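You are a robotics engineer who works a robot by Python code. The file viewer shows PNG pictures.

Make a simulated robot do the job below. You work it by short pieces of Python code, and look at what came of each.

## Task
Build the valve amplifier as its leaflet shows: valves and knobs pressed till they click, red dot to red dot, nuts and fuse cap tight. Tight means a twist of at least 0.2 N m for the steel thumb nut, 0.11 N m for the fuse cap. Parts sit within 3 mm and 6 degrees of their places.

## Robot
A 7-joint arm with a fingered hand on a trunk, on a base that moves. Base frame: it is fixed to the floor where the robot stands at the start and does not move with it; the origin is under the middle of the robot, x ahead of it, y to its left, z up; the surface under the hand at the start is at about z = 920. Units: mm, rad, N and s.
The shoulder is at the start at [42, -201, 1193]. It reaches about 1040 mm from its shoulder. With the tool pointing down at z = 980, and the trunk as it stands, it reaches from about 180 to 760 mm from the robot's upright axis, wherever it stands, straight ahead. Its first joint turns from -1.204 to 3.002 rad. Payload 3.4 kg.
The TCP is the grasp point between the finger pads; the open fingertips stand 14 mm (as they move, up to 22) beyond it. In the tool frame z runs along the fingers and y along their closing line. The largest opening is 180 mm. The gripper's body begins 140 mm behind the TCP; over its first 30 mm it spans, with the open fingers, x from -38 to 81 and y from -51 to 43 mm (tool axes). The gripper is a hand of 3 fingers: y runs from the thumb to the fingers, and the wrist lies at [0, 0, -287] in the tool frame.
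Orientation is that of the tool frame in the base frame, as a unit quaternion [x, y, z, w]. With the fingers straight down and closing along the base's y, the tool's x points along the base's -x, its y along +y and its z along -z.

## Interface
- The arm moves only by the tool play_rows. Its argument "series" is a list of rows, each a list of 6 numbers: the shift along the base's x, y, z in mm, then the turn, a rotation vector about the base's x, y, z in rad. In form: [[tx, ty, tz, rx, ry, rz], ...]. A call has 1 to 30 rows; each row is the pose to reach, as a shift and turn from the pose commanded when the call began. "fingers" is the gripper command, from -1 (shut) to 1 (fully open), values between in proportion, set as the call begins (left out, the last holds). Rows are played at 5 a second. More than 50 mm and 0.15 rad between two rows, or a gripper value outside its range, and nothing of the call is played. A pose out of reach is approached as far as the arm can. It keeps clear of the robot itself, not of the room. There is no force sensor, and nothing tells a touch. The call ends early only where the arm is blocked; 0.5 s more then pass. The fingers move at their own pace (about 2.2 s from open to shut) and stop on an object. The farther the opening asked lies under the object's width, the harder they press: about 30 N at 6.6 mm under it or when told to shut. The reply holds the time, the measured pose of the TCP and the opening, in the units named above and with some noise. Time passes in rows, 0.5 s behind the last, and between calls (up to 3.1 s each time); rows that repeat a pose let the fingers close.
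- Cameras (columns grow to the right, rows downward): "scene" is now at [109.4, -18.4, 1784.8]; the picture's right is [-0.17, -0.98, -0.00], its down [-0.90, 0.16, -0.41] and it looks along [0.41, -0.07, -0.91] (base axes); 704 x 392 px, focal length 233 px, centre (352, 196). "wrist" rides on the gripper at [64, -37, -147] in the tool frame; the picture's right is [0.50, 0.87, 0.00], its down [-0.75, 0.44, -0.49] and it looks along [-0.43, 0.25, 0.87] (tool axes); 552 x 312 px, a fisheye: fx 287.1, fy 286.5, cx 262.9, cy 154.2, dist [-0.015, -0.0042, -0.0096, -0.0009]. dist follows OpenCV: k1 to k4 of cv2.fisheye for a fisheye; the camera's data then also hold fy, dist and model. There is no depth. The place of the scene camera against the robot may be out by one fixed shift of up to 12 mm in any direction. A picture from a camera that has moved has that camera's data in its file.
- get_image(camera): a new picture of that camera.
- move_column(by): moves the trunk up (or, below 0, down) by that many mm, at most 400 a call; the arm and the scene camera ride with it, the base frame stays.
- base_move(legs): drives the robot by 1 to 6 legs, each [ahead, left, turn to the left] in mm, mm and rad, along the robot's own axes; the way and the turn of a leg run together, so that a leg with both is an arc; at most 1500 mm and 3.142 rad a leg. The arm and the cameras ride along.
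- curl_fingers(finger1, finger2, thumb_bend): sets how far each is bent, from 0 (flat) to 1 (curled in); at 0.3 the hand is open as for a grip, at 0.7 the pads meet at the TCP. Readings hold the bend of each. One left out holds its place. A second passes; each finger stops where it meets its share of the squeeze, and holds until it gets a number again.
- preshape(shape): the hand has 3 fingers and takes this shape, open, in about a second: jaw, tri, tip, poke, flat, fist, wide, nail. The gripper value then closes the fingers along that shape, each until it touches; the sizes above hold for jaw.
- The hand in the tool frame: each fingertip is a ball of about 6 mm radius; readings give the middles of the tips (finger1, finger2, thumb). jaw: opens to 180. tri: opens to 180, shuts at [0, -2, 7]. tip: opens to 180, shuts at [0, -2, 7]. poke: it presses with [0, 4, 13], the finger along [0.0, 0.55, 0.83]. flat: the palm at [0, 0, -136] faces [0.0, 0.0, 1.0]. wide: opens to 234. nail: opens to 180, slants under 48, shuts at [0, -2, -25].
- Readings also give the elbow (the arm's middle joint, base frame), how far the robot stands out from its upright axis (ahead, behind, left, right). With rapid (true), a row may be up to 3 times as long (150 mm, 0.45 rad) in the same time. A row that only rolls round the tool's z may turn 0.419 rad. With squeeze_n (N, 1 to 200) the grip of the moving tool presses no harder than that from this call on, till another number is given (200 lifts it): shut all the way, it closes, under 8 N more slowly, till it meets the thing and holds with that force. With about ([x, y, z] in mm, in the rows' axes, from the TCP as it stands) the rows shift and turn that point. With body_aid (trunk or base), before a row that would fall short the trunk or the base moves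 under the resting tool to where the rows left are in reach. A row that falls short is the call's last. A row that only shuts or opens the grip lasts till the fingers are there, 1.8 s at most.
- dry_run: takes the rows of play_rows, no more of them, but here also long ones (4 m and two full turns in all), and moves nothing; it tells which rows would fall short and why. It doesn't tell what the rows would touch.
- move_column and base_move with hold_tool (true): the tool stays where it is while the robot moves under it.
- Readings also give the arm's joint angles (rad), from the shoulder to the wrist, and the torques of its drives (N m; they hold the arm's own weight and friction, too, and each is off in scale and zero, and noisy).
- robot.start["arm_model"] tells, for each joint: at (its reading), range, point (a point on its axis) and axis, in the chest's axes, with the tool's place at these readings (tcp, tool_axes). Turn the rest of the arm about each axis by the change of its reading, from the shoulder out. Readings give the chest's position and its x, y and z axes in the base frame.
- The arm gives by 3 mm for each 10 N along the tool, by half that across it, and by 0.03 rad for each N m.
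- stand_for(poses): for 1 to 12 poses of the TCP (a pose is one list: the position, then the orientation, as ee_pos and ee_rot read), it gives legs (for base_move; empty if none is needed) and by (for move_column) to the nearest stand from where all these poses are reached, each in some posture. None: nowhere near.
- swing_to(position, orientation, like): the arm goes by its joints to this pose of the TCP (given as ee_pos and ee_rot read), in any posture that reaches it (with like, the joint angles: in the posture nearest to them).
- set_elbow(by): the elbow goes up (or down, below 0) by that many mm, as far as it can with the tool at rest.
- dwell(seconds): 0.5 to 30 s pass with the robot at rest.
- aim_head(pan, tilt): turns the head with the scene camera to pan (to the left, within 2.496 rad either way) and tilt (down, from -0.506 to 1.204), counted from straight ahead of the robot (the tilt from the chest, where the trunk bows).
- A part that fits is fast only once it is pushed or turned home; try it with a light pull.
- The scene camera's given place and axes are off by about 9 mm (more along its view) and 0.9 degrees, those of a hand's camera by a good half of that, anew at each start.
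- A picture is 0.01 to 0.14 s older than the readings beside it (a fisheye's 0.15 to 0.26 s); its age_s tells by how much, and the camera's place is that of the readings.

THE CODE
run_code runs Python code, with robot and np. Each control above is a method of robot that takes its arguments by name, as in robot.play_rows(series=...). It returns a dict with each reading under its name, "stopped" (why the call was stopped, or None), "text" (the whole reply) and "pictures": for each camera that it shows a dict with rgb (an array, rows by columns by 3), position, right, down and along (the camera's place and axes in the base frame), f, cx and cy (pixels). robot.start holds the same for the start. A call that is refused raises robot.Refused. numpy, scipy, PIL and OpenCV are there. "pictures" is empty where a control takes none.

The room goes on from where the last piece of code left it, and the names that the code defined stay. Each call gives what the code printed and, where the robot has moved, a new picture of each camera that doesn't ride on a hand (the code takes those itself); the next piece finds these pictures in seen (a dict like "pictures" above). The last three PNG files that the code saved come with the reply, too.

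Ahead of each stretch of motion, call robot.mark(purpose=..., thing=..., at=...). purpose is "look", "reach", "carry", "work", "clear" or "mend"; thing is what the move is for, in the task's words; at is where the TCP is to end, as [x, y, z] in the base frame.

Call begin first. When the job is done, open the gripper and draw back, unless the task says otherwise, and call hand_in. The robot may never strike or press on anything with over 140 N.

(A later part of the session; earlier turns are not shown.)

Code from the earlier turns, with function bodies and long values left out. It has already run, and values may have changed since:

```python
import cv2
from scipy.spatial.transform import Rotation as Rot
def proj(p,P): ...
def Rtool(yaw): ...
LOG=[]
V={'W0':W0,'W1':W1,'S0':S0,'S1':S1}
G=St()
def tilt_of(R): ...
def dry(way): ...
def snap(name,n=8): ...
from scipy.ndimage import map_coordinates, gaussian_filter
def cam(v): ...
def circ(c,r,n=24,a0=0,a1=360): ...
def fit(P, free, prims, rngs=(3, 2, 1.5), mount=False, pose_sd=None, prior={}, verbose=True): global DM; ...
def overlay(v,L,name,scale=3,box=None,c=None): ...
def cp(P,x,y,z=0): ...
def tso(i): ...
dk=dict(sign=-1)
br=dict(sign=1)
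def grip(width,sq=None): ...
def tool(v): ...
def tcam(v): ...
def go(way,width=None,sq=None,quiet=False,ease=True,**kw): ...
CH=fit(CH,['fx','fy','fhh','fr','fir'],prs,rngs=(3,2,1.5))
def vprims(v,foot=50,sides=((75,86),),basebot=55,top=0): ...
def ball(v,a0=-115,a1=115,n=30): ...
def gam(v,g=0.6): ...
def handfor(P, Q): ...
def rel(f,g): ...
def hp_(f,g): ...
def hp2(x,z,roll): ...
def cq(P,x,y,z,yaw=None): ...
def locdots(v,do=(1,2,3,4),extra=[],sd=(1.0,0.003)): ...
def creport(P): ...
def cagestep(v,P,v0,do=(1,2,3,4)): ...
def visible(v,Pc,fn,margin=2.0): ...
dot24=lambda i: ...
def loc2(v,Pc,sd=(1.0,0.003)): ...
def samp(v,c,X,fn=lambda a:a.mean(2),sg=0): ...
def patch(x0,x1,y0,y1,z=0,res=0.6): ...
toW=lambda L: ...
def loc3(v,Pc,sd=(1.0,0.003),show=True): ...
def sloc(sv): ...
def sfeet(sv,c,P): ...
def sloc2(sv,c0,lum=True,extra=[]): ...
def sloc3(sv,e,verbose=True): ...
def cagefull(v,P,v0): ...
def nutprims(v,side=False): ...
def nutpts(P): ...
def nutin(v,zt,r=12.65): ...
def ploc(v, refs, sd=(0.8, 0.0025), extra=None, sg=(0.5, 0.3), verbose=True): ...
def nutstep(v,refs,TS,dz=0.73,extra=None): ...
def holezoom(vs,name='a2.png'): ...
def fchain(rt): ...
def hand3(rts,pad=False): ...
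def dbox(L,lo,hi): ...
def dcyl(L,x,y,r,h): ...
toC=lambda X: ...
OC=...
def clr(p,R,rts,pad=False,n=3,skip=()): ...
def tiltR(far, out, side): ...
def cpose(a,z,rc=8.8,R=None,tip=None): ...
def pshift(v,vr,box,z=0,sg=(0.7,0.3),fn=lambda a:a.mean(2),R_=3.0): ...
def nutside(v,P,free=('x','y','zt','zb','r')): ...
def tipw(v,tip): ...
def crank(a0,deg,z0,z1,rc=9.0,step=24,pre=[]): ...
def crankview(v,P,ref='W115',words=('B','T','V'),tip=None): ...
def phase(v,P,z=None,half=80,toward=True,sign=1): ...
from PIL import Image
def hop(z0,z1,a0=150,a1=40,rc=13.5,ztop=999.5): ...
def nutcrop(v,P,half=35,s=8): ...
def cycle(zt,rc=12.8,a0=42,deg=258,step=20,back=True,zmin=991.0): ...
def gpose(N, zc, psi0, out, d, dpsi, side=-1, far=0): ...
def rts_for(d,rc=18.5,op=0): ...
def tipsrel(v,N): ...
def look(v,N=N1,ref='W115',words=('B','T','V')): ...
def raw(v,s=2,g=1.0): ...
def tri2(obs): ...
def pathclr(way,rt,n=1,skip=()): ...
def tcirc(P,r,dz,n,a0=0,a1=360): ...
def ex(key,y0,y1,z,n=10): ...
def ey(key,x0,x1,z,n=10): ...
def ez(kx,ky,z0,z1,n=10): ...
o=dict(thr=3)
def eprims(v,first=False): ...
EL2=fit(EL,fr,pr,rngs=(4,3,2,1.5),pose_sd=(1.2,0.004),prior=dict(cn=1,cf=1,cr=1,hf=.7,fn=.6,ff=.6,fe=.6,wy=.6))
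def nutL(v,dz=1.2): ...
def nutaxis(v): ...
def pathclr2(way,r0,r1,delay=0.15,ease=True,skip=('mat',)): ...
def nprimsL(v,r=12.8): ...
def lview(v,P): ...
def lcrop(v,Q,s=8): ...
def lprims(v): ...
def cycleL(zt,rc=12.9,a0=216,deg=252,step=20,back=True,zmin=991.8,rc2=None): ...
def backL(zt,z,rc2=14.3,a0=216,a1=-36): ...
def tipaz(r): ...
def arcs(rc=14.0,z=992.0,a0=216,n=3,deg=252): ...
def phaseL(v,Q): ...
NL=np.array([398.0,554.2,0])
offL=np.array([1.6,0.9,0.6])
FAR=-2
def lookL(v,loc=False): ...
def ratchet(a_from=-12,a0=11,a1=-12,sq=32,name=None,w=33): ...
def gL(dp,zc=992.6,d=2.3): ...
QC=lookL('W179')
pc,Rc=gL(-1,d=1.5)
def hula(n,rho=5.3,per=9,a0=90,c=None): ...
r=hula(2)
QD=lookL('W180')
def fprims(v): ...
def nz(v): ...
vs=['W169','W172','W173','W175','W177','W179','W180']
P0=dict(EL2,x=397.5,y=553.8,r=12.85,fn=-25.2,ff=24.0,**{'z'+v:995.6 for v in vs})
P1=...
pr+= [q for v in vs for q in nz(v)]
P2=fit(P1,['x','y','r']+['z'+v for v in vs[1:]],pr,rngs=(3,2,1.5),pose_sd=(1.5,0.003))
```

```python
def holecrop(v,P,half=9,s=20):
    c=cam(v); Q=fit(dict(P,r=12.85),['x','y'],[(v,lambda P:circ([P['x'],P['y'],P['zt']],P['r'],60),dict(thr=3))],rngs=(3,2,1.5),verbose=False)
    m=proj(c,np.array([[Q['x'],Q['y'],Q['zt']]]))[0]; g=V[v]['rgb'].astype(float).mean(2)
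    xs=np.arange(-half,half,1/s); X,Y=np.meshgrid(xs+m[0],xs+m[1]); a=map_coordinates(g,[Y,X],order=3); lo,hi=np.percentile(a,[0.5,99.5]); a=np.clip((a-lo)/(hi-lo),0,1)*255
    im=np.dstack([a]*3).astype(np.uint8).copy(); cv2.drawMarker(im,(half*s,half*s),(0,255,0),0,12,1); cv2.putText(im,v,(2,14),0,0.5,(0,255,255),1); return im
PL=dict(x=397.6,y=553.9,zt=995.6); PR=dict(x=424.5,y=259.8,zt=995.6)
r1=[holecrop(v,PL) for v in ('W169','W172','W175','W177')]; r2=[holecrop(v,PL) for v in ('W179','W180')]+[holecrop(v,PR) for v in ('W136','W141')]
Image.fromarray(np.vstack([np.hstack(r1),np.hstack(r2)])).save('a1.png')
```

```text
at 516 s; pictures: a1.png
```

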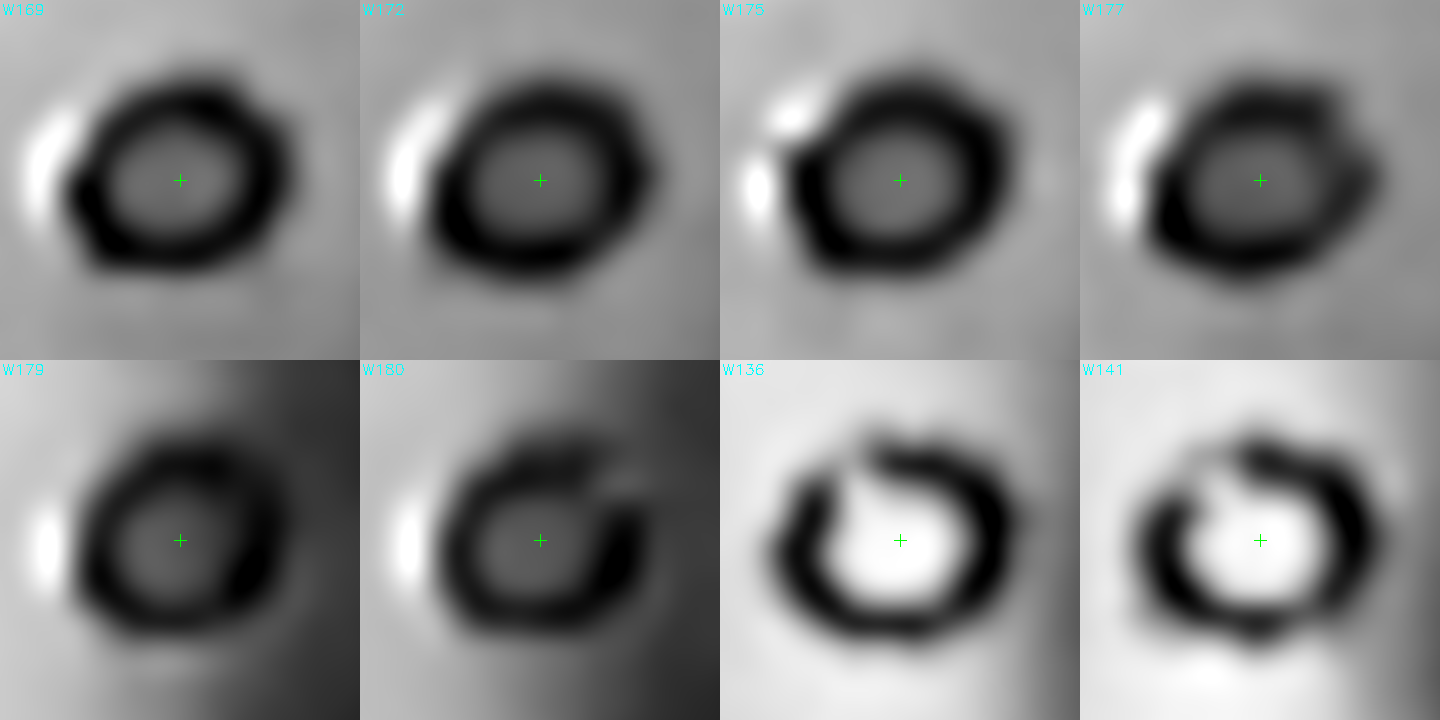

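```python
def gL(dp,zc=992.0,d=1.6): 
    p,R=gpose(NL,zc,185,9,d,dp,side=1,far=FAR); return p-offL-[0.7,0.5,0],R
def twist(a0=10,a1=-12,sq=30):
    way=[gL(a0),gL(a0)]+[gL(a0+(a1-a0)*f) for f in (0.15,0.35,0.55,0.75,0.92,1,1)]
    r=go(way,width=8,sq=sq,ease=False); print('q7',r['joint torques'][6],r['fingertips'],r['joint torques']); return r
r=go([gL(0),gL(5),gL(9.5),gL(10),gL(10)],width=33,ease=False); print(r['joint torques']); QC=lookL('W181')
r=twist(); QD=lookL('W182'); Image.fromarray(np.hstack([nutcrop('W181',QC,40,8),nutcrop('W182',QD,40,8)])).save('a1.png')
```

```text
t 518.0 pos [396.9, 556.4, 998.5] err [2.1 1.1 0.2] yaw -165.0 tilt [ 4.36 -7.84] w 32.4 bend [0.65, 0.63, 0.63] q [ 1.73  0.18 -1.65  1.78 -1.52  1.64 -0.17] elb [434.5, 252.3, 1313.7]  
[25.87, -0.78, 5.73, -0.63, 1.03, 0.39, 0.09]
W181 395.2 554.1 phase (6.6, 0.129, 169)
[ 17.5  -5.4 995.2] 18.3 -17.0
[-17.6 -13.  992. ] 21.9 -144.0
[ -5.   16.7 993.7] 17.5 107.0
t 520.2 pos [395.6, 557.1, 997.8] err [-0.2  1.6 -0.5] yaw 173.7 tilt [ 0.87 -8.98] w 26.3 bend [0.66, 0.67, 0.64] q [ 1.74  0.17 -1.66  1.72 -1.45  1.64  0.15] elb [435.1, 254.8, 1311.2]  
q7 0.41 [[14.8, 7.8, 5.3], [-11.2, 9.2, 5.5], [-0.1, -14.2, 4.5]] [29.29, 0.19, 7.7, -3.7, 0.12, -0.16, 0.41]
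W182 395.8 554.6 phase (22.4, 0.169, 130)
[ 12.6  -8.7 994.4] 15.3 -35.0
[-13.4  -7.3 993.6] 15.2 -152.0
[  0.3  14.6 991.3] 14.6 89.0
at 520 s; pictures: scene, a1.png
```

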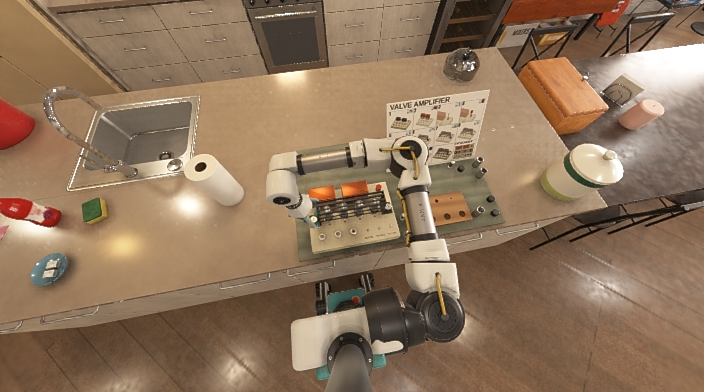

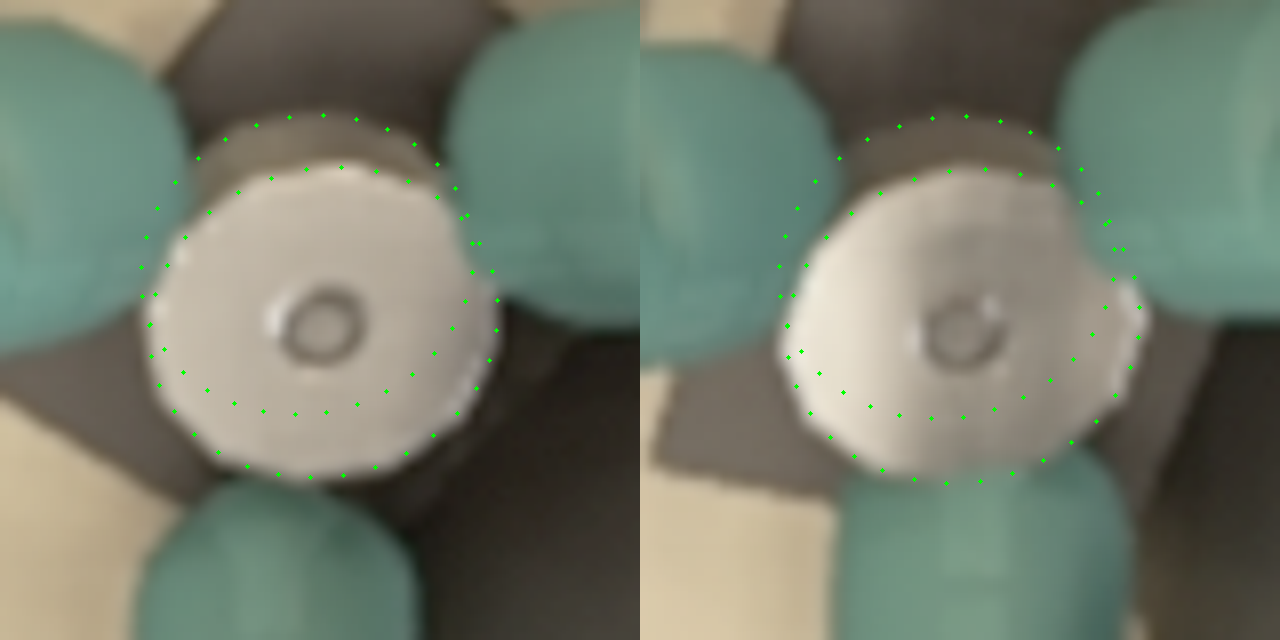

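```python
def swing(name,w=35):
    r=go([gL(-12),gL(-10.5),gL(-8),gL(-2),gL(4),gL(9),gL(10),gL(10)],width=w,ease=False); print('q7 idle',r['joint torques'][6]); return lookL(name)
swing('W183'); r=twist(sq=32); QD=lookL('W184')
Image.fromarray(np.hstack([nutcrop('W183',QD,40,8),nutcrop('W184',QD,40,8)])).save('a1.png')
```

```text
t 523.0 pos [395.4, 557.9, 998.0] err [ 0.6  2.6 -0.3] yaw -164.7 tilt [ 4.2 -8.2] w 32.4 bend [0.63, 0.65, 0.63] q [ 1.74  0.17 -1.66  1.76 -1.5   1.64 -0.18] elb [434.8, 250.9, 1312.7]  
q7 idle 0.09
W183 395.8 553.4 phase (24.0, 0.168, 211)
[ 21.   -2.1 994. ] 21.1 -6.0
[-11.2 -11.7 994.7] 16.2 -134.0
[ -4.7  19.4 992.2] 19.9 104.0
t 525.4 pos [397.2, 556.1, 997.3] err [ 1.4  0.6 -1. ] yaw 173.5 tilt [ 1.09 -8.88] w 26.9 bend [0.66, 0.66, 0.64] q [ 1.74  0.17 -1.66  1.72 -1.46  1.64  0.16] elb [439.2, 250.8, 1310.0]  
q7 0.1 [[14.9, 4.2, 6.2], [-11.9, 10.6, 6.1], [0.4, -13.3, 4.0]] [29.14, 0.18, 7.82, -1.09, 1.1, 0.6, 0.1]
W184 396.4 553.5 phase (16.2, 0.126, 121)
[ 14.5  -4.5 992.7] 15.2 -17.0
[-12.9  -7.6 992.8] 15.0 -149.0
[  2.2  14.7 991.7] 14.9 82.0
at 525 s; pictures: scene, a1.png
```

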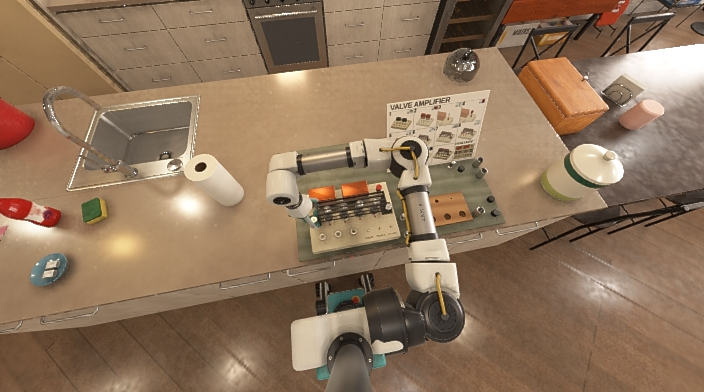

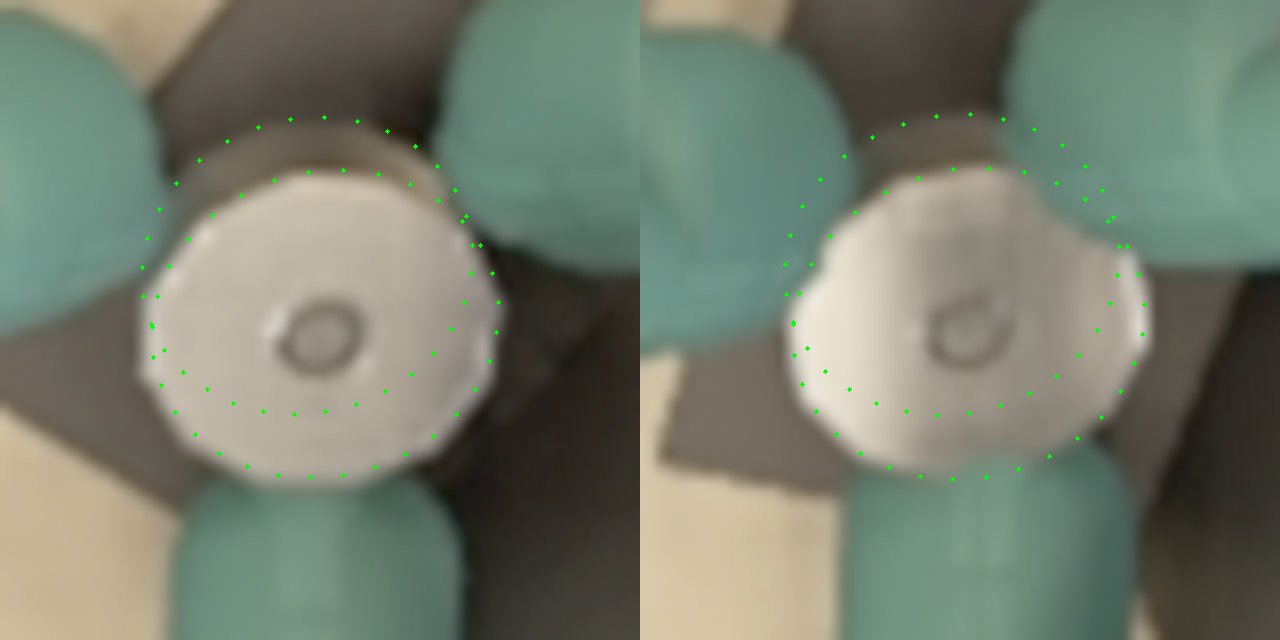

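```python
rows=[]
for i in range(1,len(LOG)):
    r=LOG[i][2]; q=r['joint angles'][6]-LOG[i-1][2]['joint angles'][6]
    rows.append((r['t'],q,r['joint torques'][6],r['width']))
rows=np.array(rows)
for nm,m in (('cw',rows[:,1]>0.05),('ccw',rows[:,1]<-0.05)): print(nm,[(float(t),float(x)) for t,q,x,w in rows[m] if t<310 or t>396])
swing('W185')
def twist2(a0=10,am=-4,a1=-13,sq=36):
    r=go([gL(a0),gL(a0),gL(a0-2),gL(a0-6),gL(a0-10),gL(am)],width=8,sq=sq,ease=False); print('q7',r['joint torques'][6],r['fingertips'],r['joint torques'])
    r=go([gL(am+(a1-am)*f) for f in (0.35,0.7,1)],ease=False); print('q7',r['joint torques'][6],r['fingertips'],r['joint torques']); return r
r=twist2(); QD=lookL('W186')
Image.fromarray(np.hstack([nutcrop('W185',QD,40,8),nutcrop('W186',QD,40,8)])).save('a1.png')
```

```text
cw [(14.6, 0.01), (24.1, 0.61), (26.9, 0.1), (32.6, 0.18), (49.9, 0.1), (69.0, 0.26), (87.8, 0.15), (109.7, 0.25), (113.2, 0.16), (115.6, 0.4), (117.5, 0.22), (127.5, 0.2), (129.3, 0.26), (131.2, 0.18), (140.6, 0.21), (142.5, 0.3), (144.5, 0.14), (146.5, 0.21), (156.5, 0.16), (158.9, 0.43), (160.9, 0.34), (166.8, 0.5), (168.6, 0.58), (183.0, 0.22), (201.6, 0.06), (226.0, 0.17), (228.0, 0.16), (264.5, 0.04), (279.9, 0.11), (282.8, 0.18), (298.6, 0.11), (299.9, 0.04), (396.1, 0.46), (411.1, 0.12), (422.7, -0.17), (472.0, -0.1), (490.9, 0.21), (495.1, 0.22), (499.6, 0.3), (504.9, 0.16), (510.1, 0.27), (520.2, 0.41), (525.4, 0.1)]
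ccw [(7.9, 0.22), (9.4, 0.18), (43.8, 0.2), (60.9, 0.08), (78.7, 0.18), (85.7, 0.06), (91.3, 0.03), (94.3, 0.07), (103.2, 0.1), (122.9, 0.16), (136.4, 0.14), (151.9, 0.21), (163.7, 0.22), (174.8, 0.23), (194.8, 0.21), (215.3, 0.22), (216.4, 0.06), (240.2, 0.29), (246.3, 0.21), (256.6, 0.2), (267.0, 0.0), (268.2, 0.16), (308.5, 0.08), (398.4, 0.16), (402.7, 0.21), (469.4, 0.07), (487.0, 0.16), (493.0, 0.11), (497.2, 0.14), (501.9, 0.12), (507.4, 0.05), (511.8, 0.08), (518.0, 0.09), (523.0, 0.09)]
t 528.1 pos [395.4, 556.4, 999.1] err [0.6 1.1 0.8] yaw -164.9 tilt [ 3.94 -8.01] w 32.3 bend [0.64, 0.65, 0.63] q [ 1.74  0.18 -1.65  1.77 -1.5   1.64 -0.18] elb [435.8, 249.1, 1313.3]  
q7 idle 0.11
W185 395.7 554.3 phase (13.9, 0.161, 177)
[ 18.2   0.7 994.7] 18.2 2.0
[-13.  -12.7 995.1] 18.2 -136.0
[ -5.4  17.5 992.9] 18.3 107.0
t 530.0 pos [394.5, 557.4, 998.6] err [-0.9  1.9  0.3] yaw -178.5 tilt [ 2.05 -8.66] w 27.3 bend [0.65, 0.68, 0.64] q [ 1.73  0.17 -1.65  1.74 -1.48  1.65  0.03] elb [434.0, 254.2, 1310.5]  
q7 0.41 [[16.5, 8.3, 6.9], [-11.4, 6.9, 6.3], [0.2, -13.7, 4.1]] [28.14, 0.78, 7.11, -3.98, -0.18, -0.09, 0.41]
t 531.1 pos [394.5, 556.9, 997.5] err [-1.3  1.4 -0.8] yaw 173.0 tilt [ 0.59 -8.96] w 27.4 bend [0.65, 0.68, 0.64] q [ 1.73  0.17 -1.66  1.72 -1.46  1.65  0.16] elb [435.8, 249.9, 1305.9]  
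q7 0.55 [[17.1, 7.5, 6.4], [-9.9, 7.9, 6.2], [0.2, -13.7, 4.1]] [27.99, 0.55, 6.28, -4.17, -0.13, 0.47, 0.55]
W186 396.0 554.5 phase (27.3, 0.103, 127)
[ 13.7  -8.2 993.5] 16.0 -31.0
[-13.1  -5.2 992.9] 14.2 -158.0
[ -0.4  15.  992. ] 15.0 92.0
at 531 s; pictures: scene, a1.png
```

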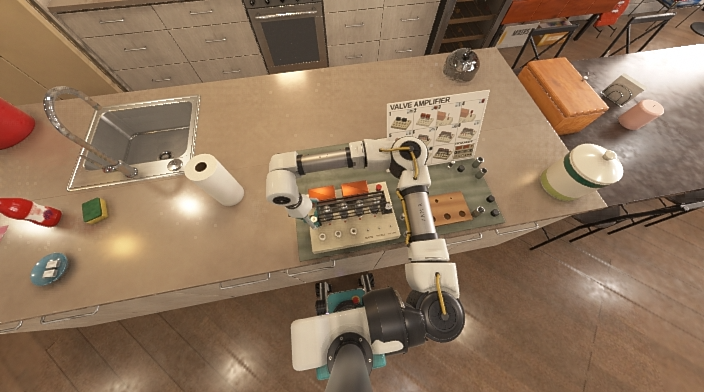

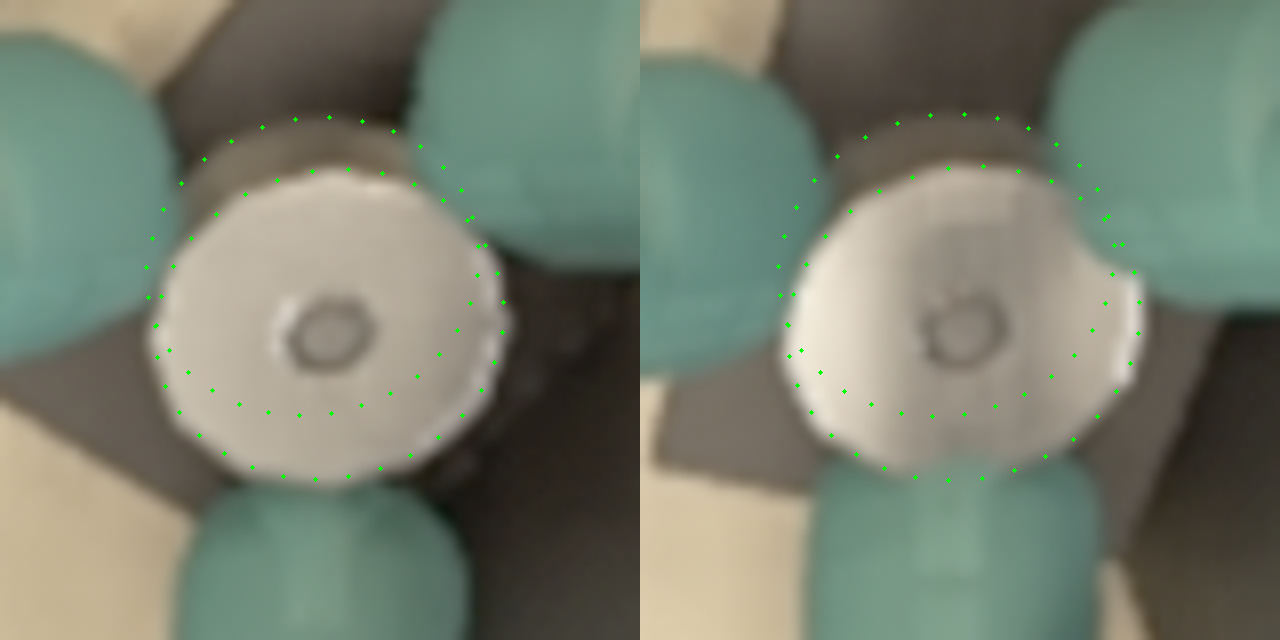

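```python
def zoomat(v,X,half=30,s=6,g=0.7,L=[]):
    m=proj(cam(v),np.array([X],float))[0].astype(int); V['_z']=dict(V[v],rgb=gam(v,g)); im=overlay('_z',L,None,s,(m[0]-half,m[1]-half,m[0]+half,m[1]+half)); cv2.putText(im,v,(2,14),0,0.5,(0,255,255),1); return im
A=[zoomat(v,(390,200,960),36,5) for v in ('W130','W131','W118','W108')]
B=[zoomat(v,(314,198,960),36,5) for v in ('W130','W131')]+[zoomat(v,(611,-68,955),36,5) for v in ('W145','W146')]
Image.fromarray(np.vstack([np.hstack(A),np.hstack(B)])).save('a1.png')
print({k:round(float(x),2) for k,x in CH.items()})
```

```text
{'x': 411.03, 'y': 407.11, 'yaw': 5.01, 'z': 978.77, 'pitch': 60.0, 'sh': 11.37, 'sr': 19.94, 'dx': -25.31, 'dr': 3.79, 'tx': -71.98, 'ty0': 5.06, 'tp': 60.0, 'tr': 12.5, 'th': 11.79, 'tir': 6.92, 'Rx': 82.0, 'Ry': -30.0, 'Lx': 82.0, 'Ly': 100.0, 'Tw': 47.25, 'Tl': 93.11, 'Th': 53.48, 'xF': 120.69, 'xN': -121.04, 'yL': 171.03, 'yR': -170.88, 'fx': 81.87, 'fy': -128.0, 'fhh': 22.04, 'fr': 6.66, 'Ax': 497.5, 'Ay': 140.13, 'Az': 984.51, 'Ayaw': 8.31, 'Aw': 54.15, 'Al': 102.35, 'h1x': 438.85, 'h1y': 148.55, 'h3x': 448.52, 'h3y': 38.18, 'hz': 943.05, 'hr': 7.52, 'rho': 5.0, 'fir': 3.48}
at 531 s; pictures: a1.png
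```

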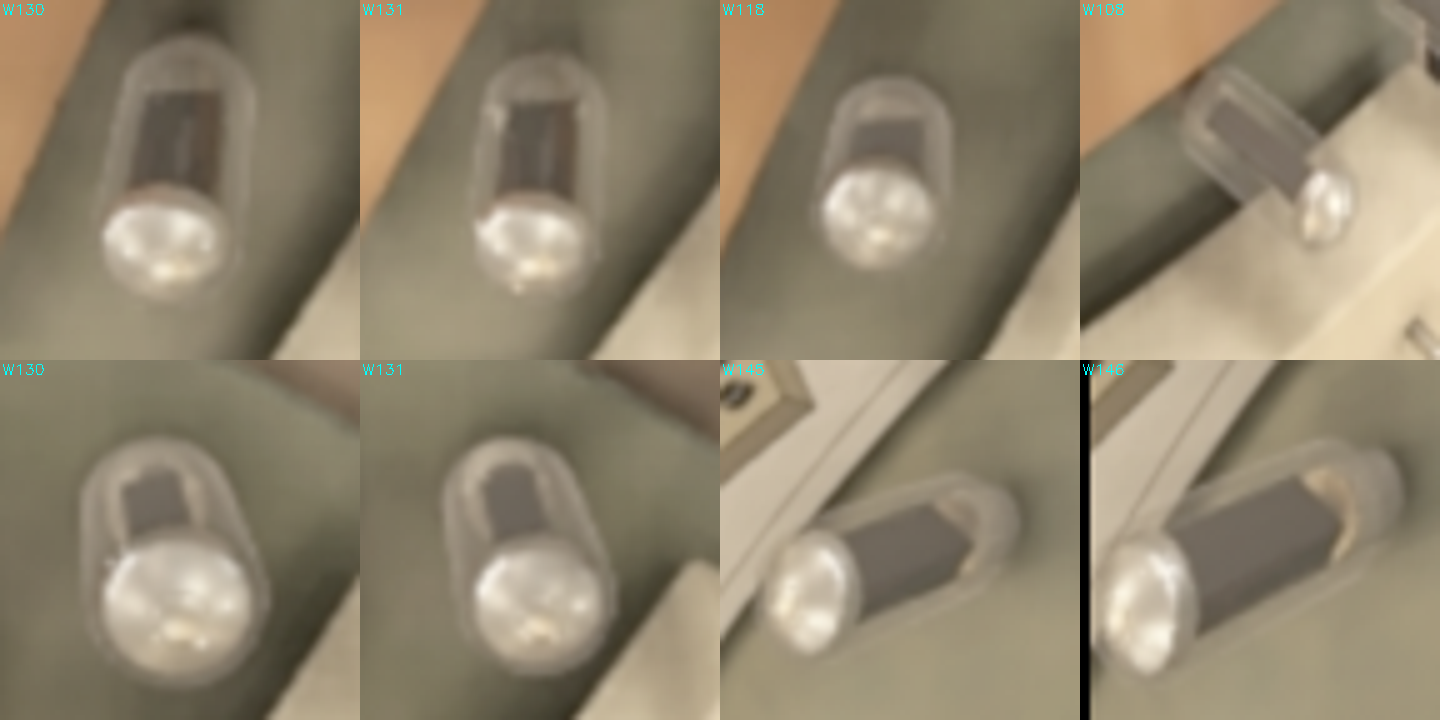

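```python
def gview(v,g=0.65):
    V['g'+v]=dict(V[v],rgb=gam(v,g)); return 'g'+v
def sprims(v,foot=60,basebot=0,sides=((16,42),),bl=(-100,100)):
    pr=vprims(v,foot=foot,sides=sides,basebot=basebot)
    pr=[(q[0],q[1],dict(q[2],thr=1.5)) for q in pr]
    return pr+([ball(v,*bl)] if bl else [])
S0=dict(z0=929.5,hb=10,rg=10.5,rb=6.5,hs=50,rs=9,tx=0,ty=0)
X2,e=tri2([('W130',435,327),('W131',461,355),('W118',411,287),('W132',483,37),('W140',341,95)]); print(X2,e)
X1,e=tri2([('W130',550,158),('W131',574,212),('W118',514,129)]); print(X1,e)
X3,e=tri2([('W145',97,131),('W146',22,177),('W85',742,333),('W0',438,307)]); print(X3,e)
vs=[gview(v) for v in ('W130','W131','W118','W140','W108')]
pr=[q for v in vs for q in sprims(v,bl=None)]
SV2=fit(dict(S0,x=X2[0],y=X2[1]),['x','y','rg','hb'],pr,rngs=(3,2,1.5))
def svl(P): return [circ([P['x'],P['y'],P['z0']+h],r,16) for h,r in ((0,P['rb']),(P['hb'],P['rg']),(P['hs'],P['rg']))]+[np.array([[P['x'],P['y'],P['z0']+h] for h in (40,45,50,55,60)])]
A=[zoomat(v[1:],(SV2['x'],SV2['y'],960),36,5,L=svl(SV2)) for v in vs[:2]+vs[3:]]
vs3=[gview(v) for v in ('W145','W146','W85')]
pr=[q for v in vs3 for q in sprims(v,bl=None,foot=0)]
SV3=fit(dict(SV2,x=X3[0],y=X3[1]),['x','y','rg'],pr,rngs=(3,2,1.5))
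B=[zoomat(v[1:],(SV3['x'],SV3['y'],955),36,5,L=svl(SV3)) for v in vs3]+[zoomat('W25',(SV3['x'],SV3['y'],955),36,5,L=svl(SV3))]
Image.fromarray(np.vstack([np.hstack(A),np.hstack(B)])).save('a1.png')
```

```text
[387.77003324 196.58984252 977.73869534] [0.3, 0.5, 1.5, 0.9, 1.6]
[315.90597119 195.18313668 980.40236897] [0.6, 0.7, 1.2]
[609.88792125 -67.75350958 978.72690473] [1.2, 1.4, 1.3, 1.8]
n 149 med|res| px 0.63 cost 268 x=387.87(0.10) y=196.97(0.05) rg=11.03(0.05) hb=11.36(0.23)
n 45 med|res| px 0.37 cost 65 x=612.54(0.13) y=-67.52(0.16) rg=10.24(0.10)
at 531 s; pictures: a1.png
```

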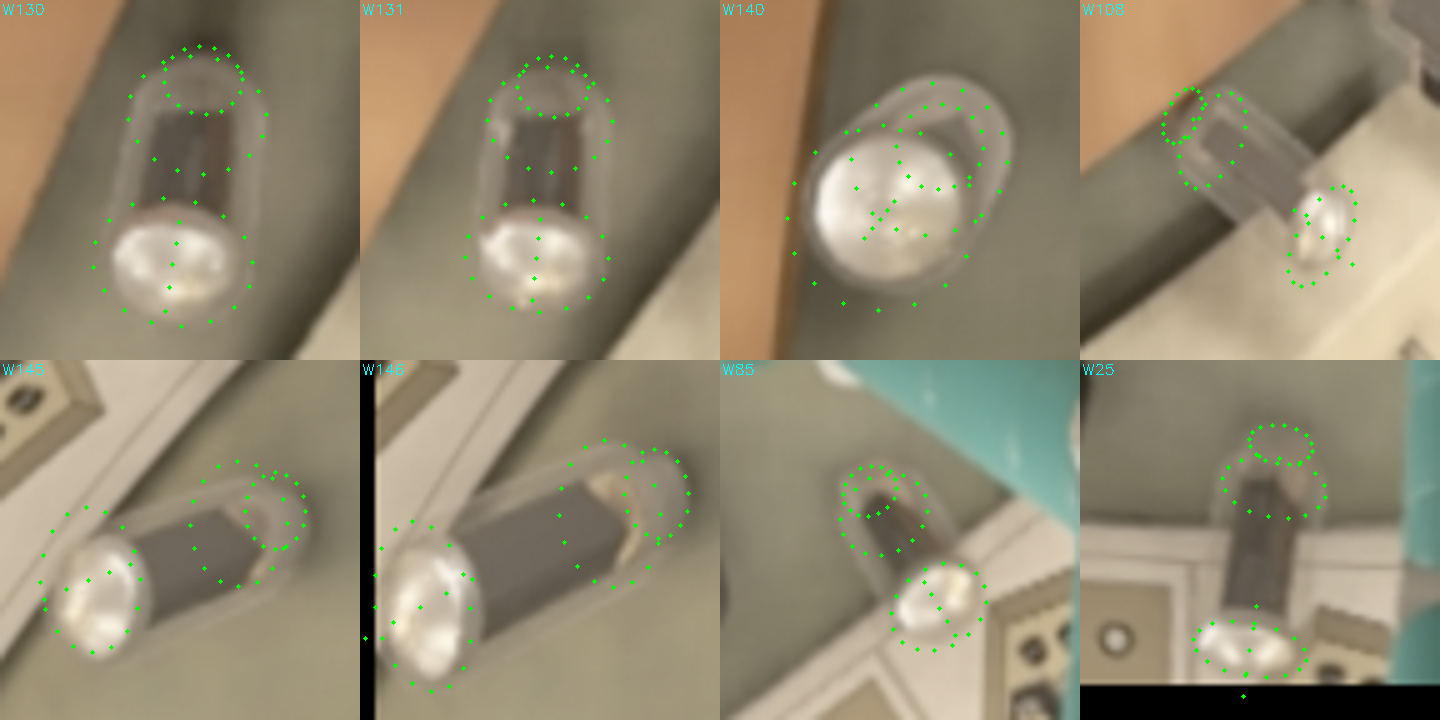

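```python
SV2=dict(SV2,rg=10.5,hb=11,hs=46); SV1=dict(SV2,x=315.9,y=195.2); SV3=dict(SV2,x=611.0,y=-67.6)
pb,Rb=gL(-2); offc=np.array([1.2,1.0,0.3])
way=[gL(-11),gL(-8),(pb+[0,0.5,1],Rb),(pb+[-1,5,13],Rb,14),(np.array([385,596,1038.]),tiltR(0,3,1)*Rtool(186),26),((325,585,1075),195),((305,420,1078),225),((345,250,1060),250),((386.5,196,1030),255,35),((386.5,195.8,1003),255,16)]
pathclr(way,24,skip=('mat',)); dry(way)
print(clr(np.array([387.8,196.8,972.5]),Rtool(255),(24,24,24),n=5),clr(np.array([387.8,196.8,972.5]),Rtool(255),(24,24,24),n=5,pad=True))
```

```text
24 [('cage', -0.8), ('cage', 1.0), ('chassis', 4.1), ('cage', 9.1), ('covL', 15.7), ('covL', 30.3), ('cage', 37.3), ('cage', 38.5), ('cage', 5.6), ('cage', 4.8), ('cage', 12.9), ('cage', 22.0), ('cage', 16.2), ('cage', 10.9), ('cage', 6.3), ('cage', 2.3), ('cage', 5.8), ('cage', 20.9), ('sv1', 27.2), ('sv1', 14.5), ('sv1', 5.7), ('sv1', 4.2), ('sv1', 4.1), ('sv1', 4.1)]
24 every row is in reach
fingertips at the last pose, as now bent (base frame): [[400.0, 211.0, 997.0], [393.0, 185.0, 997.0], [374.0, 201.0, 999.0]]
[('sv1', 2.9), ('chassis', 7.1), ('sv2', 11.2), ('feet', 12.0), ('cage', 21.2)] [('chassis', 2.7), ('sv1', 2.9), ('feet', 10.2), ('sv2', 11.2), ('cage', 21.2)]
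at 531 s; pictures: scene
```

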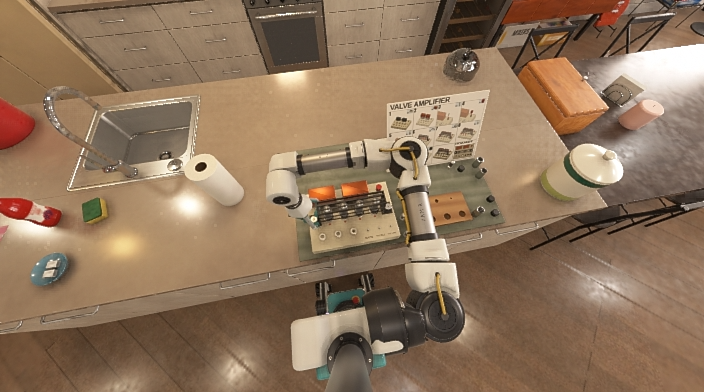

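```python
way=[gL(-11),gL(-7.5),(pb+[0,0.5,1],Rb),(pb+[-1,5,13],Rb,14),(np.array([383,598,1038.]),tiltR(0,3,1)*Rtool(186),26),((305,585,1072),196),((288,420,1075),226),((335,222,1058),252),((384,195,1030),255,35),((386.8,195.8,1003),255,16)]
pathclr(way,24,skip=('mat',))
robot.mark(purpose='clear',thing='thumb nut',at=[383.0,598.0,1038.0])
r=go(way[:5],width=35,ease=False)
robot.mark(purpose='reach',thing='small valve',at=[387.8,196.8,972.5])
r=go(way[5:],width=37,sq=20)
v='W187'; snap(v); Image.fromarray(raw(v)).save('a2.png')
g=gview(v); pr=sprims(g,bl=None); P=fit(SV2,['x','y','rg'],pr,rngs=(4,3,2,1.5)); print(tool(v)[0])
Image.fromarray(zoomat(v,(P['x'],P['y'],960),40,9,L=svl(P))).save('a1.png')
```

```text
24 [('cage', -0.8), ('cage', 1.4), ('chassis', 4.1), ('cage', 9.1), ('covL', 16.6), ('covL', 32.4), ('cage', 39.6), ('cage', 43.3), ('cage', 19.0), ('cage', 21.8), ('cage', 29.4), ('cage', 38.0), ('cage', 32.5), ('cage', 27.6), ('cage', 23.0), ('cage', 18.8), ('cage', 23.8), ('cage', 26.4), ('sv1', 26.6), ('sv1', 14.0), ('sv1', 5.6), ('sv1', 4.3), ('sv1', 4.3), ('sv1', 4.3)]
t 532.9 pos [386.3, 599.0, 1038.0] err [3.3 1.  0. ] yaw -173.9 tilt [ 0.25 -2.63] w 35.2 bend [0.62, 0.63, 0.62] q [ 1.74  0.14 -1.56  1.7  -1.43  1.63 -0.05] elb [434.1, 259.5, 1317.5]  
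t 536.7 pos [388.2, 195.8, 1002.5] err [ 1.4  0.  -0.5] yaw -104.8 tilt [-0.39  0.13] w 37.0 bend [0.62, 0.62, 0.62] q [ 1.38  1.32 -1.27  2.18 -1.56  1.68 -1.96] elb [199.7, -98.6, 1253.4]  
n 32 med|res| px 0.10 cost 4 x=386.35(0.07) y=198.49(0.13) rg=10.79(0.08)
[ 387.26408367  196.06737812 1002.92876684]
at 537 s; pictures: scene, a2.png, a1.png
```

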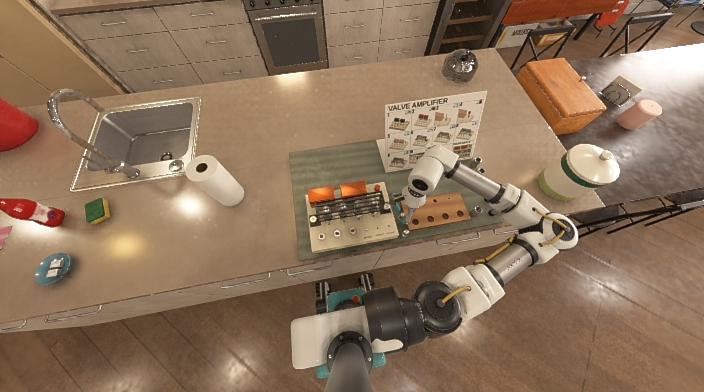

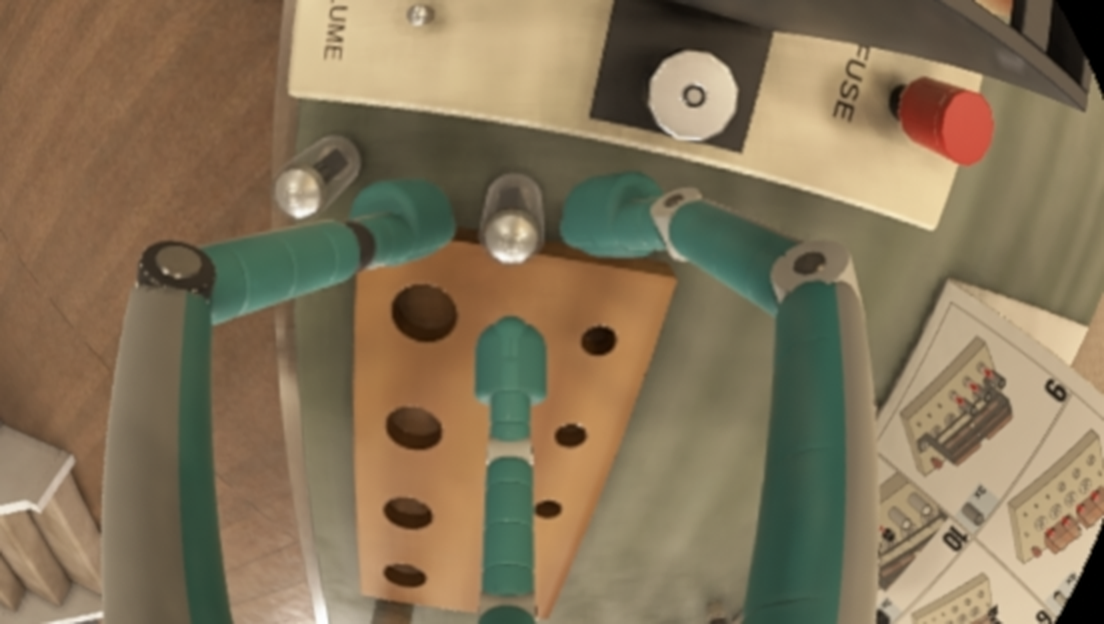

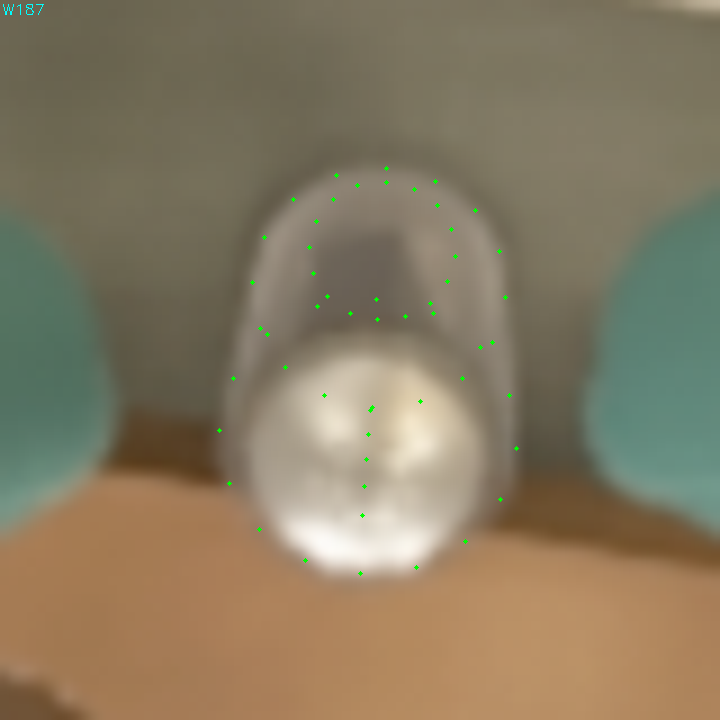

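```python
r=go([(G.p+[-0.6,1.2,-12],255,12),(G.p+[-0.6,1.2,-30.5],255,9)])
v='W188'; snap(v); g=gview(v); pr=sprims(g,bl=None); P=fit(P,['x','y','rg'],pr,rngs=(4,3,2,1.5)); T,R=tool(v); print(T,R.inv().apply([P['x']-T[0],P['y']-T[1],0]).round(2))
def getter(v,n=40): return (v,lambda P:circ([P['x']+P['tx']*P['hs']/100,P['y']+P['ty']*P['hs']/100,P['z0']+P['hs']],P['rs'],n),dict(br,thr=2,usemask=False))
Image.fromarray(zoomat(v,(P['x'],P['y'],962),45,9,L=svl(P))).save('a1.png')
```

```text
t 538.2 pos [387.9, 198.3, 974.2] err [1.7 1.3 1.7] yaw -104.8 tilt [-0.39  0.13] w 37.0 bend [0.62, 0.62, 0.62] q [ 1.33  1.32 -1.3   2.18 -1.61  1.63 -1.96] elb [199.0, -97.5, 1245.3]  
n 32 med|res| px 0.08 cost 3 x=385.71(0.05) y=197.34(0.11) rg=10.63(0.06)
[387.0456794  196.71461953 973.97892853] [ 0.26 -1.45  0.01]
at 538 s; pictures: scene, a1.png
```

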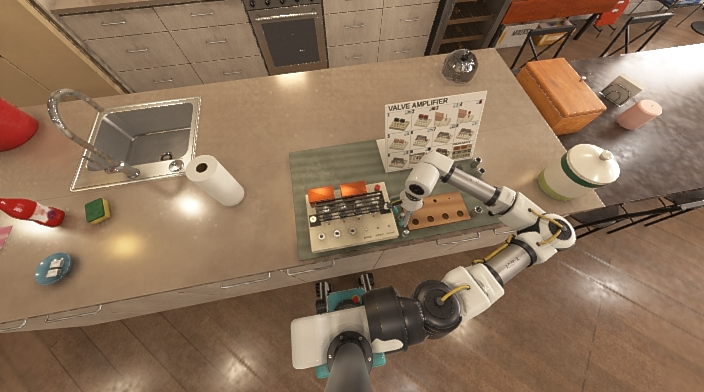

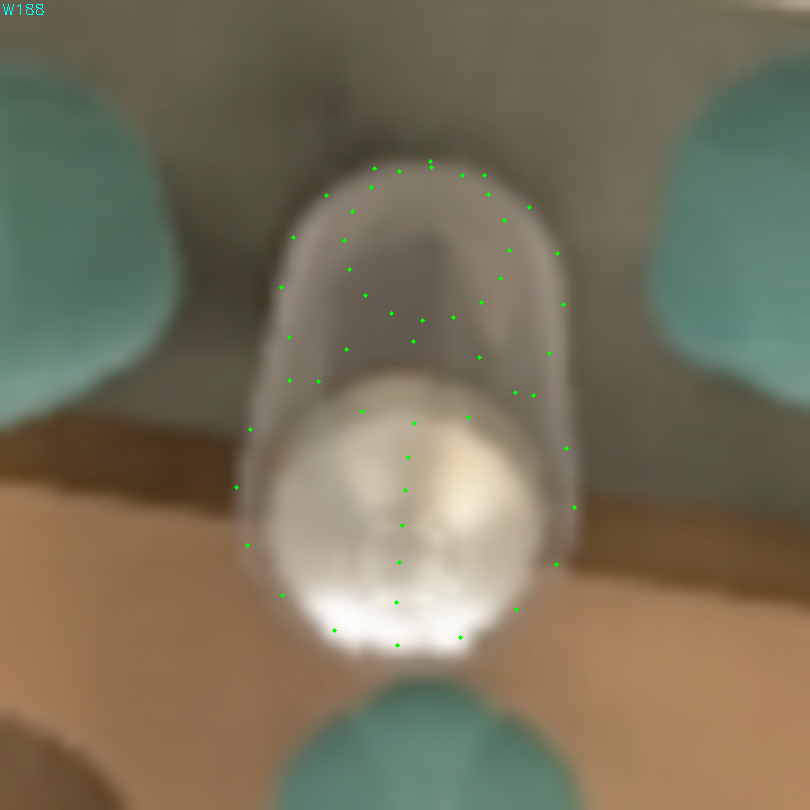

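```python
r=grip(6,20); print(r['fingertips'])
v='W189'; snap(v); T,R=tool(v)
# calibrate dome circle on the standing valve (W188)
G188=fit(dict(P,hs=49.5,rs=8.6),['hs','rs'],[getter('gW188')],rngs=(4,3,2,1.5)); 
def svhand(v,P0,show=True):
    g=gview(v); pr=vprims(g,foot=55,sides=(),basebot=0); pr=[(q[0],q[1],dict(q[2],thr=1.5,usemask=False)) for q in pr]+[getter(g)]
    Q=fit(P0,['x','y','tx','ty'],pr,rngs=(4,3,2,1.5),prior=dict(tx=8,ty=8))
    if show: Image.fromarray(zoomat(v,(Q['x'],Q['y'],Q['z0']+32),45,9,L=[q[1](Q) for q in pr])).save('a1.png')
    return Q
Q188=svhand('W188',G188,False); Q189=svhand('W189',G188); print(T)
```

```text
t 539.7 pos [387.9, 198.3, 974.1] err [1.7 1.3 1.6] yaw -104.8 tilt [-0.39  0.13] w 17.0 bend [0.67, 0.67, 0.66] q [ 1.33  1.32 -1.3   2.18 -1.61  1.63 -1.96] elb [199.0, -97.5, 1245.3]  
[[12.6, 7.3, 6.5], [-12.1, 7.0, 6.6], [-0.2, -12.1, 6.5]]
n 40 med|res| px 0.18 cost 16 hs=51.47(0.11) rs=8.16(0.04)
n 56 med|res| px 0.15 cost 16 x=385.57(0.14) y=197.31(0.09) tx=0.41(0.31) ty=0.06(0.23)
n 56 med|res| px 0.20 cost 23 x=385.52(0.15) y=196.63(0.10) tx=5.49(0.33) ty=-0.96(0.24)
[386.97573049 196.71277165 973.88351977]
at 540 s; pictures: scene, a1.png
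```

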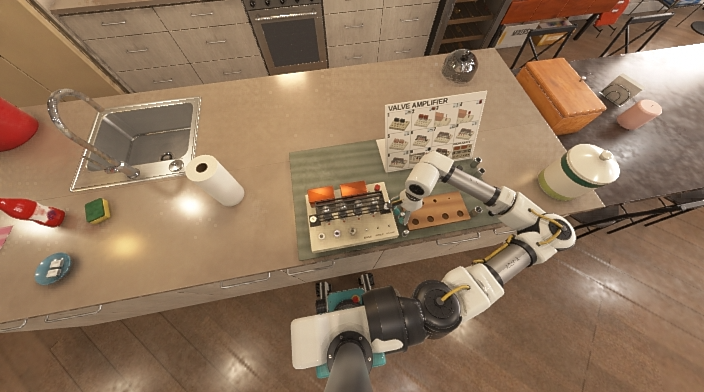

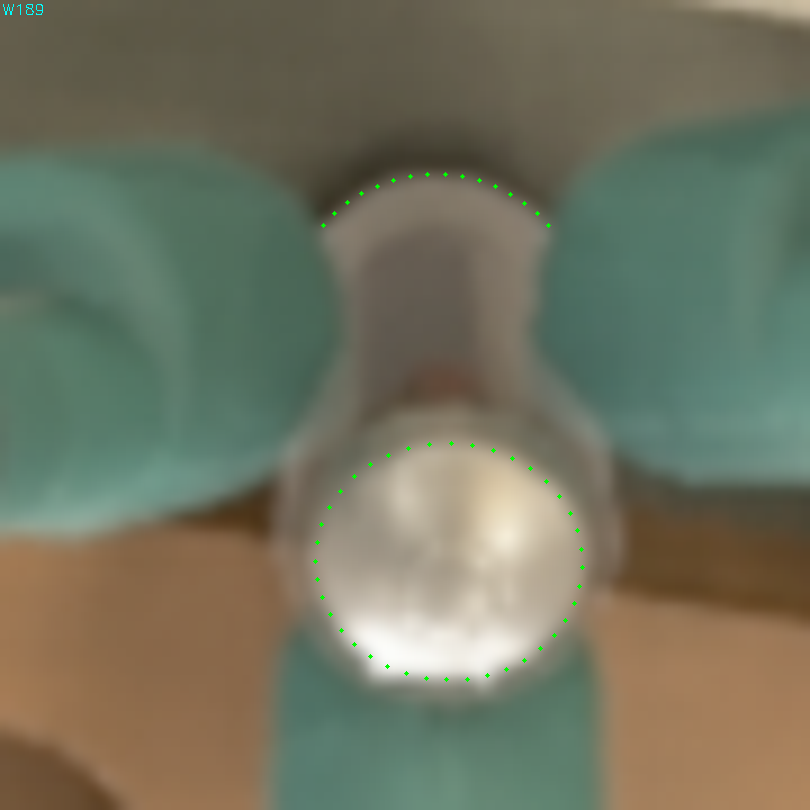

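```python
def inframe(v,Q):
    # valve foot point and axis in the tool frame of view v (uses corrected camera)
    c=cam(v); tc=tcam(v); M=np.array([c['right'],c['down'],c['along']]).T@np.array([tc['right'],tc['down'],tc['along']])
    b=M.T@(np.array([Q['x'],Q['y'],Q['z0']])-c['position'])+tc['position']; a=M.T@np.array([Q['tx'],Q['ty'],100.]); return b,a/np.linalg.norm(a)
def upright(a,psi):
    R=Rtool(psi); w=R.apply(a); ax_=np.cross(w,[0,0,1]); return Rot.from_rotvec(ax_/max(np.linalg.norm(ax_),1e-9)*np.arcsin(np.linalg.norm(ax_)))*R
Qc=dict(Q189,tx=Q189['tx']-0.4); bT,aT=inframe('W189',Qc); print(bT,aT)
def tsock(i): return cp(CH,CH['tx'],CH['ty0']+(i-1)*CH['tp'],CH['th'])
Rp=upright(aT,275); ph=tsock(3)+[0,0,7]-Rp.apply(bT)-offc; print(ph,tilt_of(Rp))
del OC['sv1']
way=[(G.p+[0,0,14],255,14),(G.p+[-3,-1,50],255,36),((345,215,1062),265,45),((325,330,1068),272),(ph+[-3,-25,22],Rp),(ph,Rp,18)]
pathclr(way,15,skip=('mat',)); dry(way)
```

```text
[-0.44683678 -1.05178826 44.39289162] [ 0.00362265  0.04399539 -0.99902517]
[ 326.2808712   524.6094225  1041.65916241] [2.49 0.43]
17 [('chassis', 17.0), ('chassis', 26.5), ('cage', 38.7), ('cage', 26.3), ('cage', 28.5), ('cage', 23.5), ('cage', 28.7), ('cage', 33.8), ('cage', 31.4), ('cage', 29.0), ('cage', 26.6), ('cage', 24.2), ('cage', 20.4), ('cage', 17.4), ('cage', 16.9), ('cage', 16.8), ('cage', 16.8)]
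17 every row is in reach
fingertips at the last pose, as now bent (base frame): [[335.0, 538.0, 1035.0], [336.0, 514.0, 1035.0], [316.0, 525.0, 1035.0]]
at 540 s; pictures: scene
```

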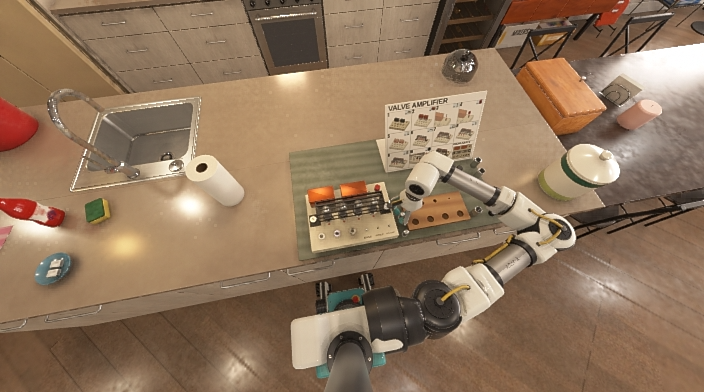

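```python
robot.mark(purpose='carry',thing='small valve',at=[float(x) for x in ph-[0,0,18]])
r=go(way); print(r['fingertips'])
v='W190'; snap(v); Image.fromarray(raw(v)).save('a2.png')
def svpred(v,bT,aT,base):
    c=cam(v); tc=tcam(v); M=np.array([c['right'],c['down'],c['along']]).T@np.array([tc['right'],tc['down'],tc['along']])
    b=c['position']+M@(bT-tc['position']); a=M@aT; return dict(base,x=b[0],y=b[1],z0=b[2],tx=100*a[0]/a[2],ty=100*a[1]/a[2])
Q=svpred(v,bT,aT,G188); S=tsock(3)
L=svl(Q)[:2]+[circ(S,12.5,32),circ(S,6.92,24),getter(v)[1](Q)]
a=zoomat(v,(Q['x'],Q['y'],Q['z0']+20),45,8,L=L); b=zoomat(v,(Q['x'],Q['y'],Q['z0']+20),45,8); Image.fromarray(np.hstack([a,b])).save('a1.png')
```

```text
t 543.2 pos [328.0, 526.1, 1041.6] err [ 1.7  1.5 -0.1] yaw -84.8 tilt [2.17 0.34] w 17.1 bend [0.67, 0.67, 0.66] q [ 1.62  0.32 -1.42  2.05 -1.52  1.7  -1.42] elb [429.9, 191.1, 1283.3]  
[[12.6, 7.3, 6.5], [-11.8, 6.4, 7.1], [-0.2, -12.1, 6.5]]
at 543 s; pictures: scene, a2.png, a1.png
```

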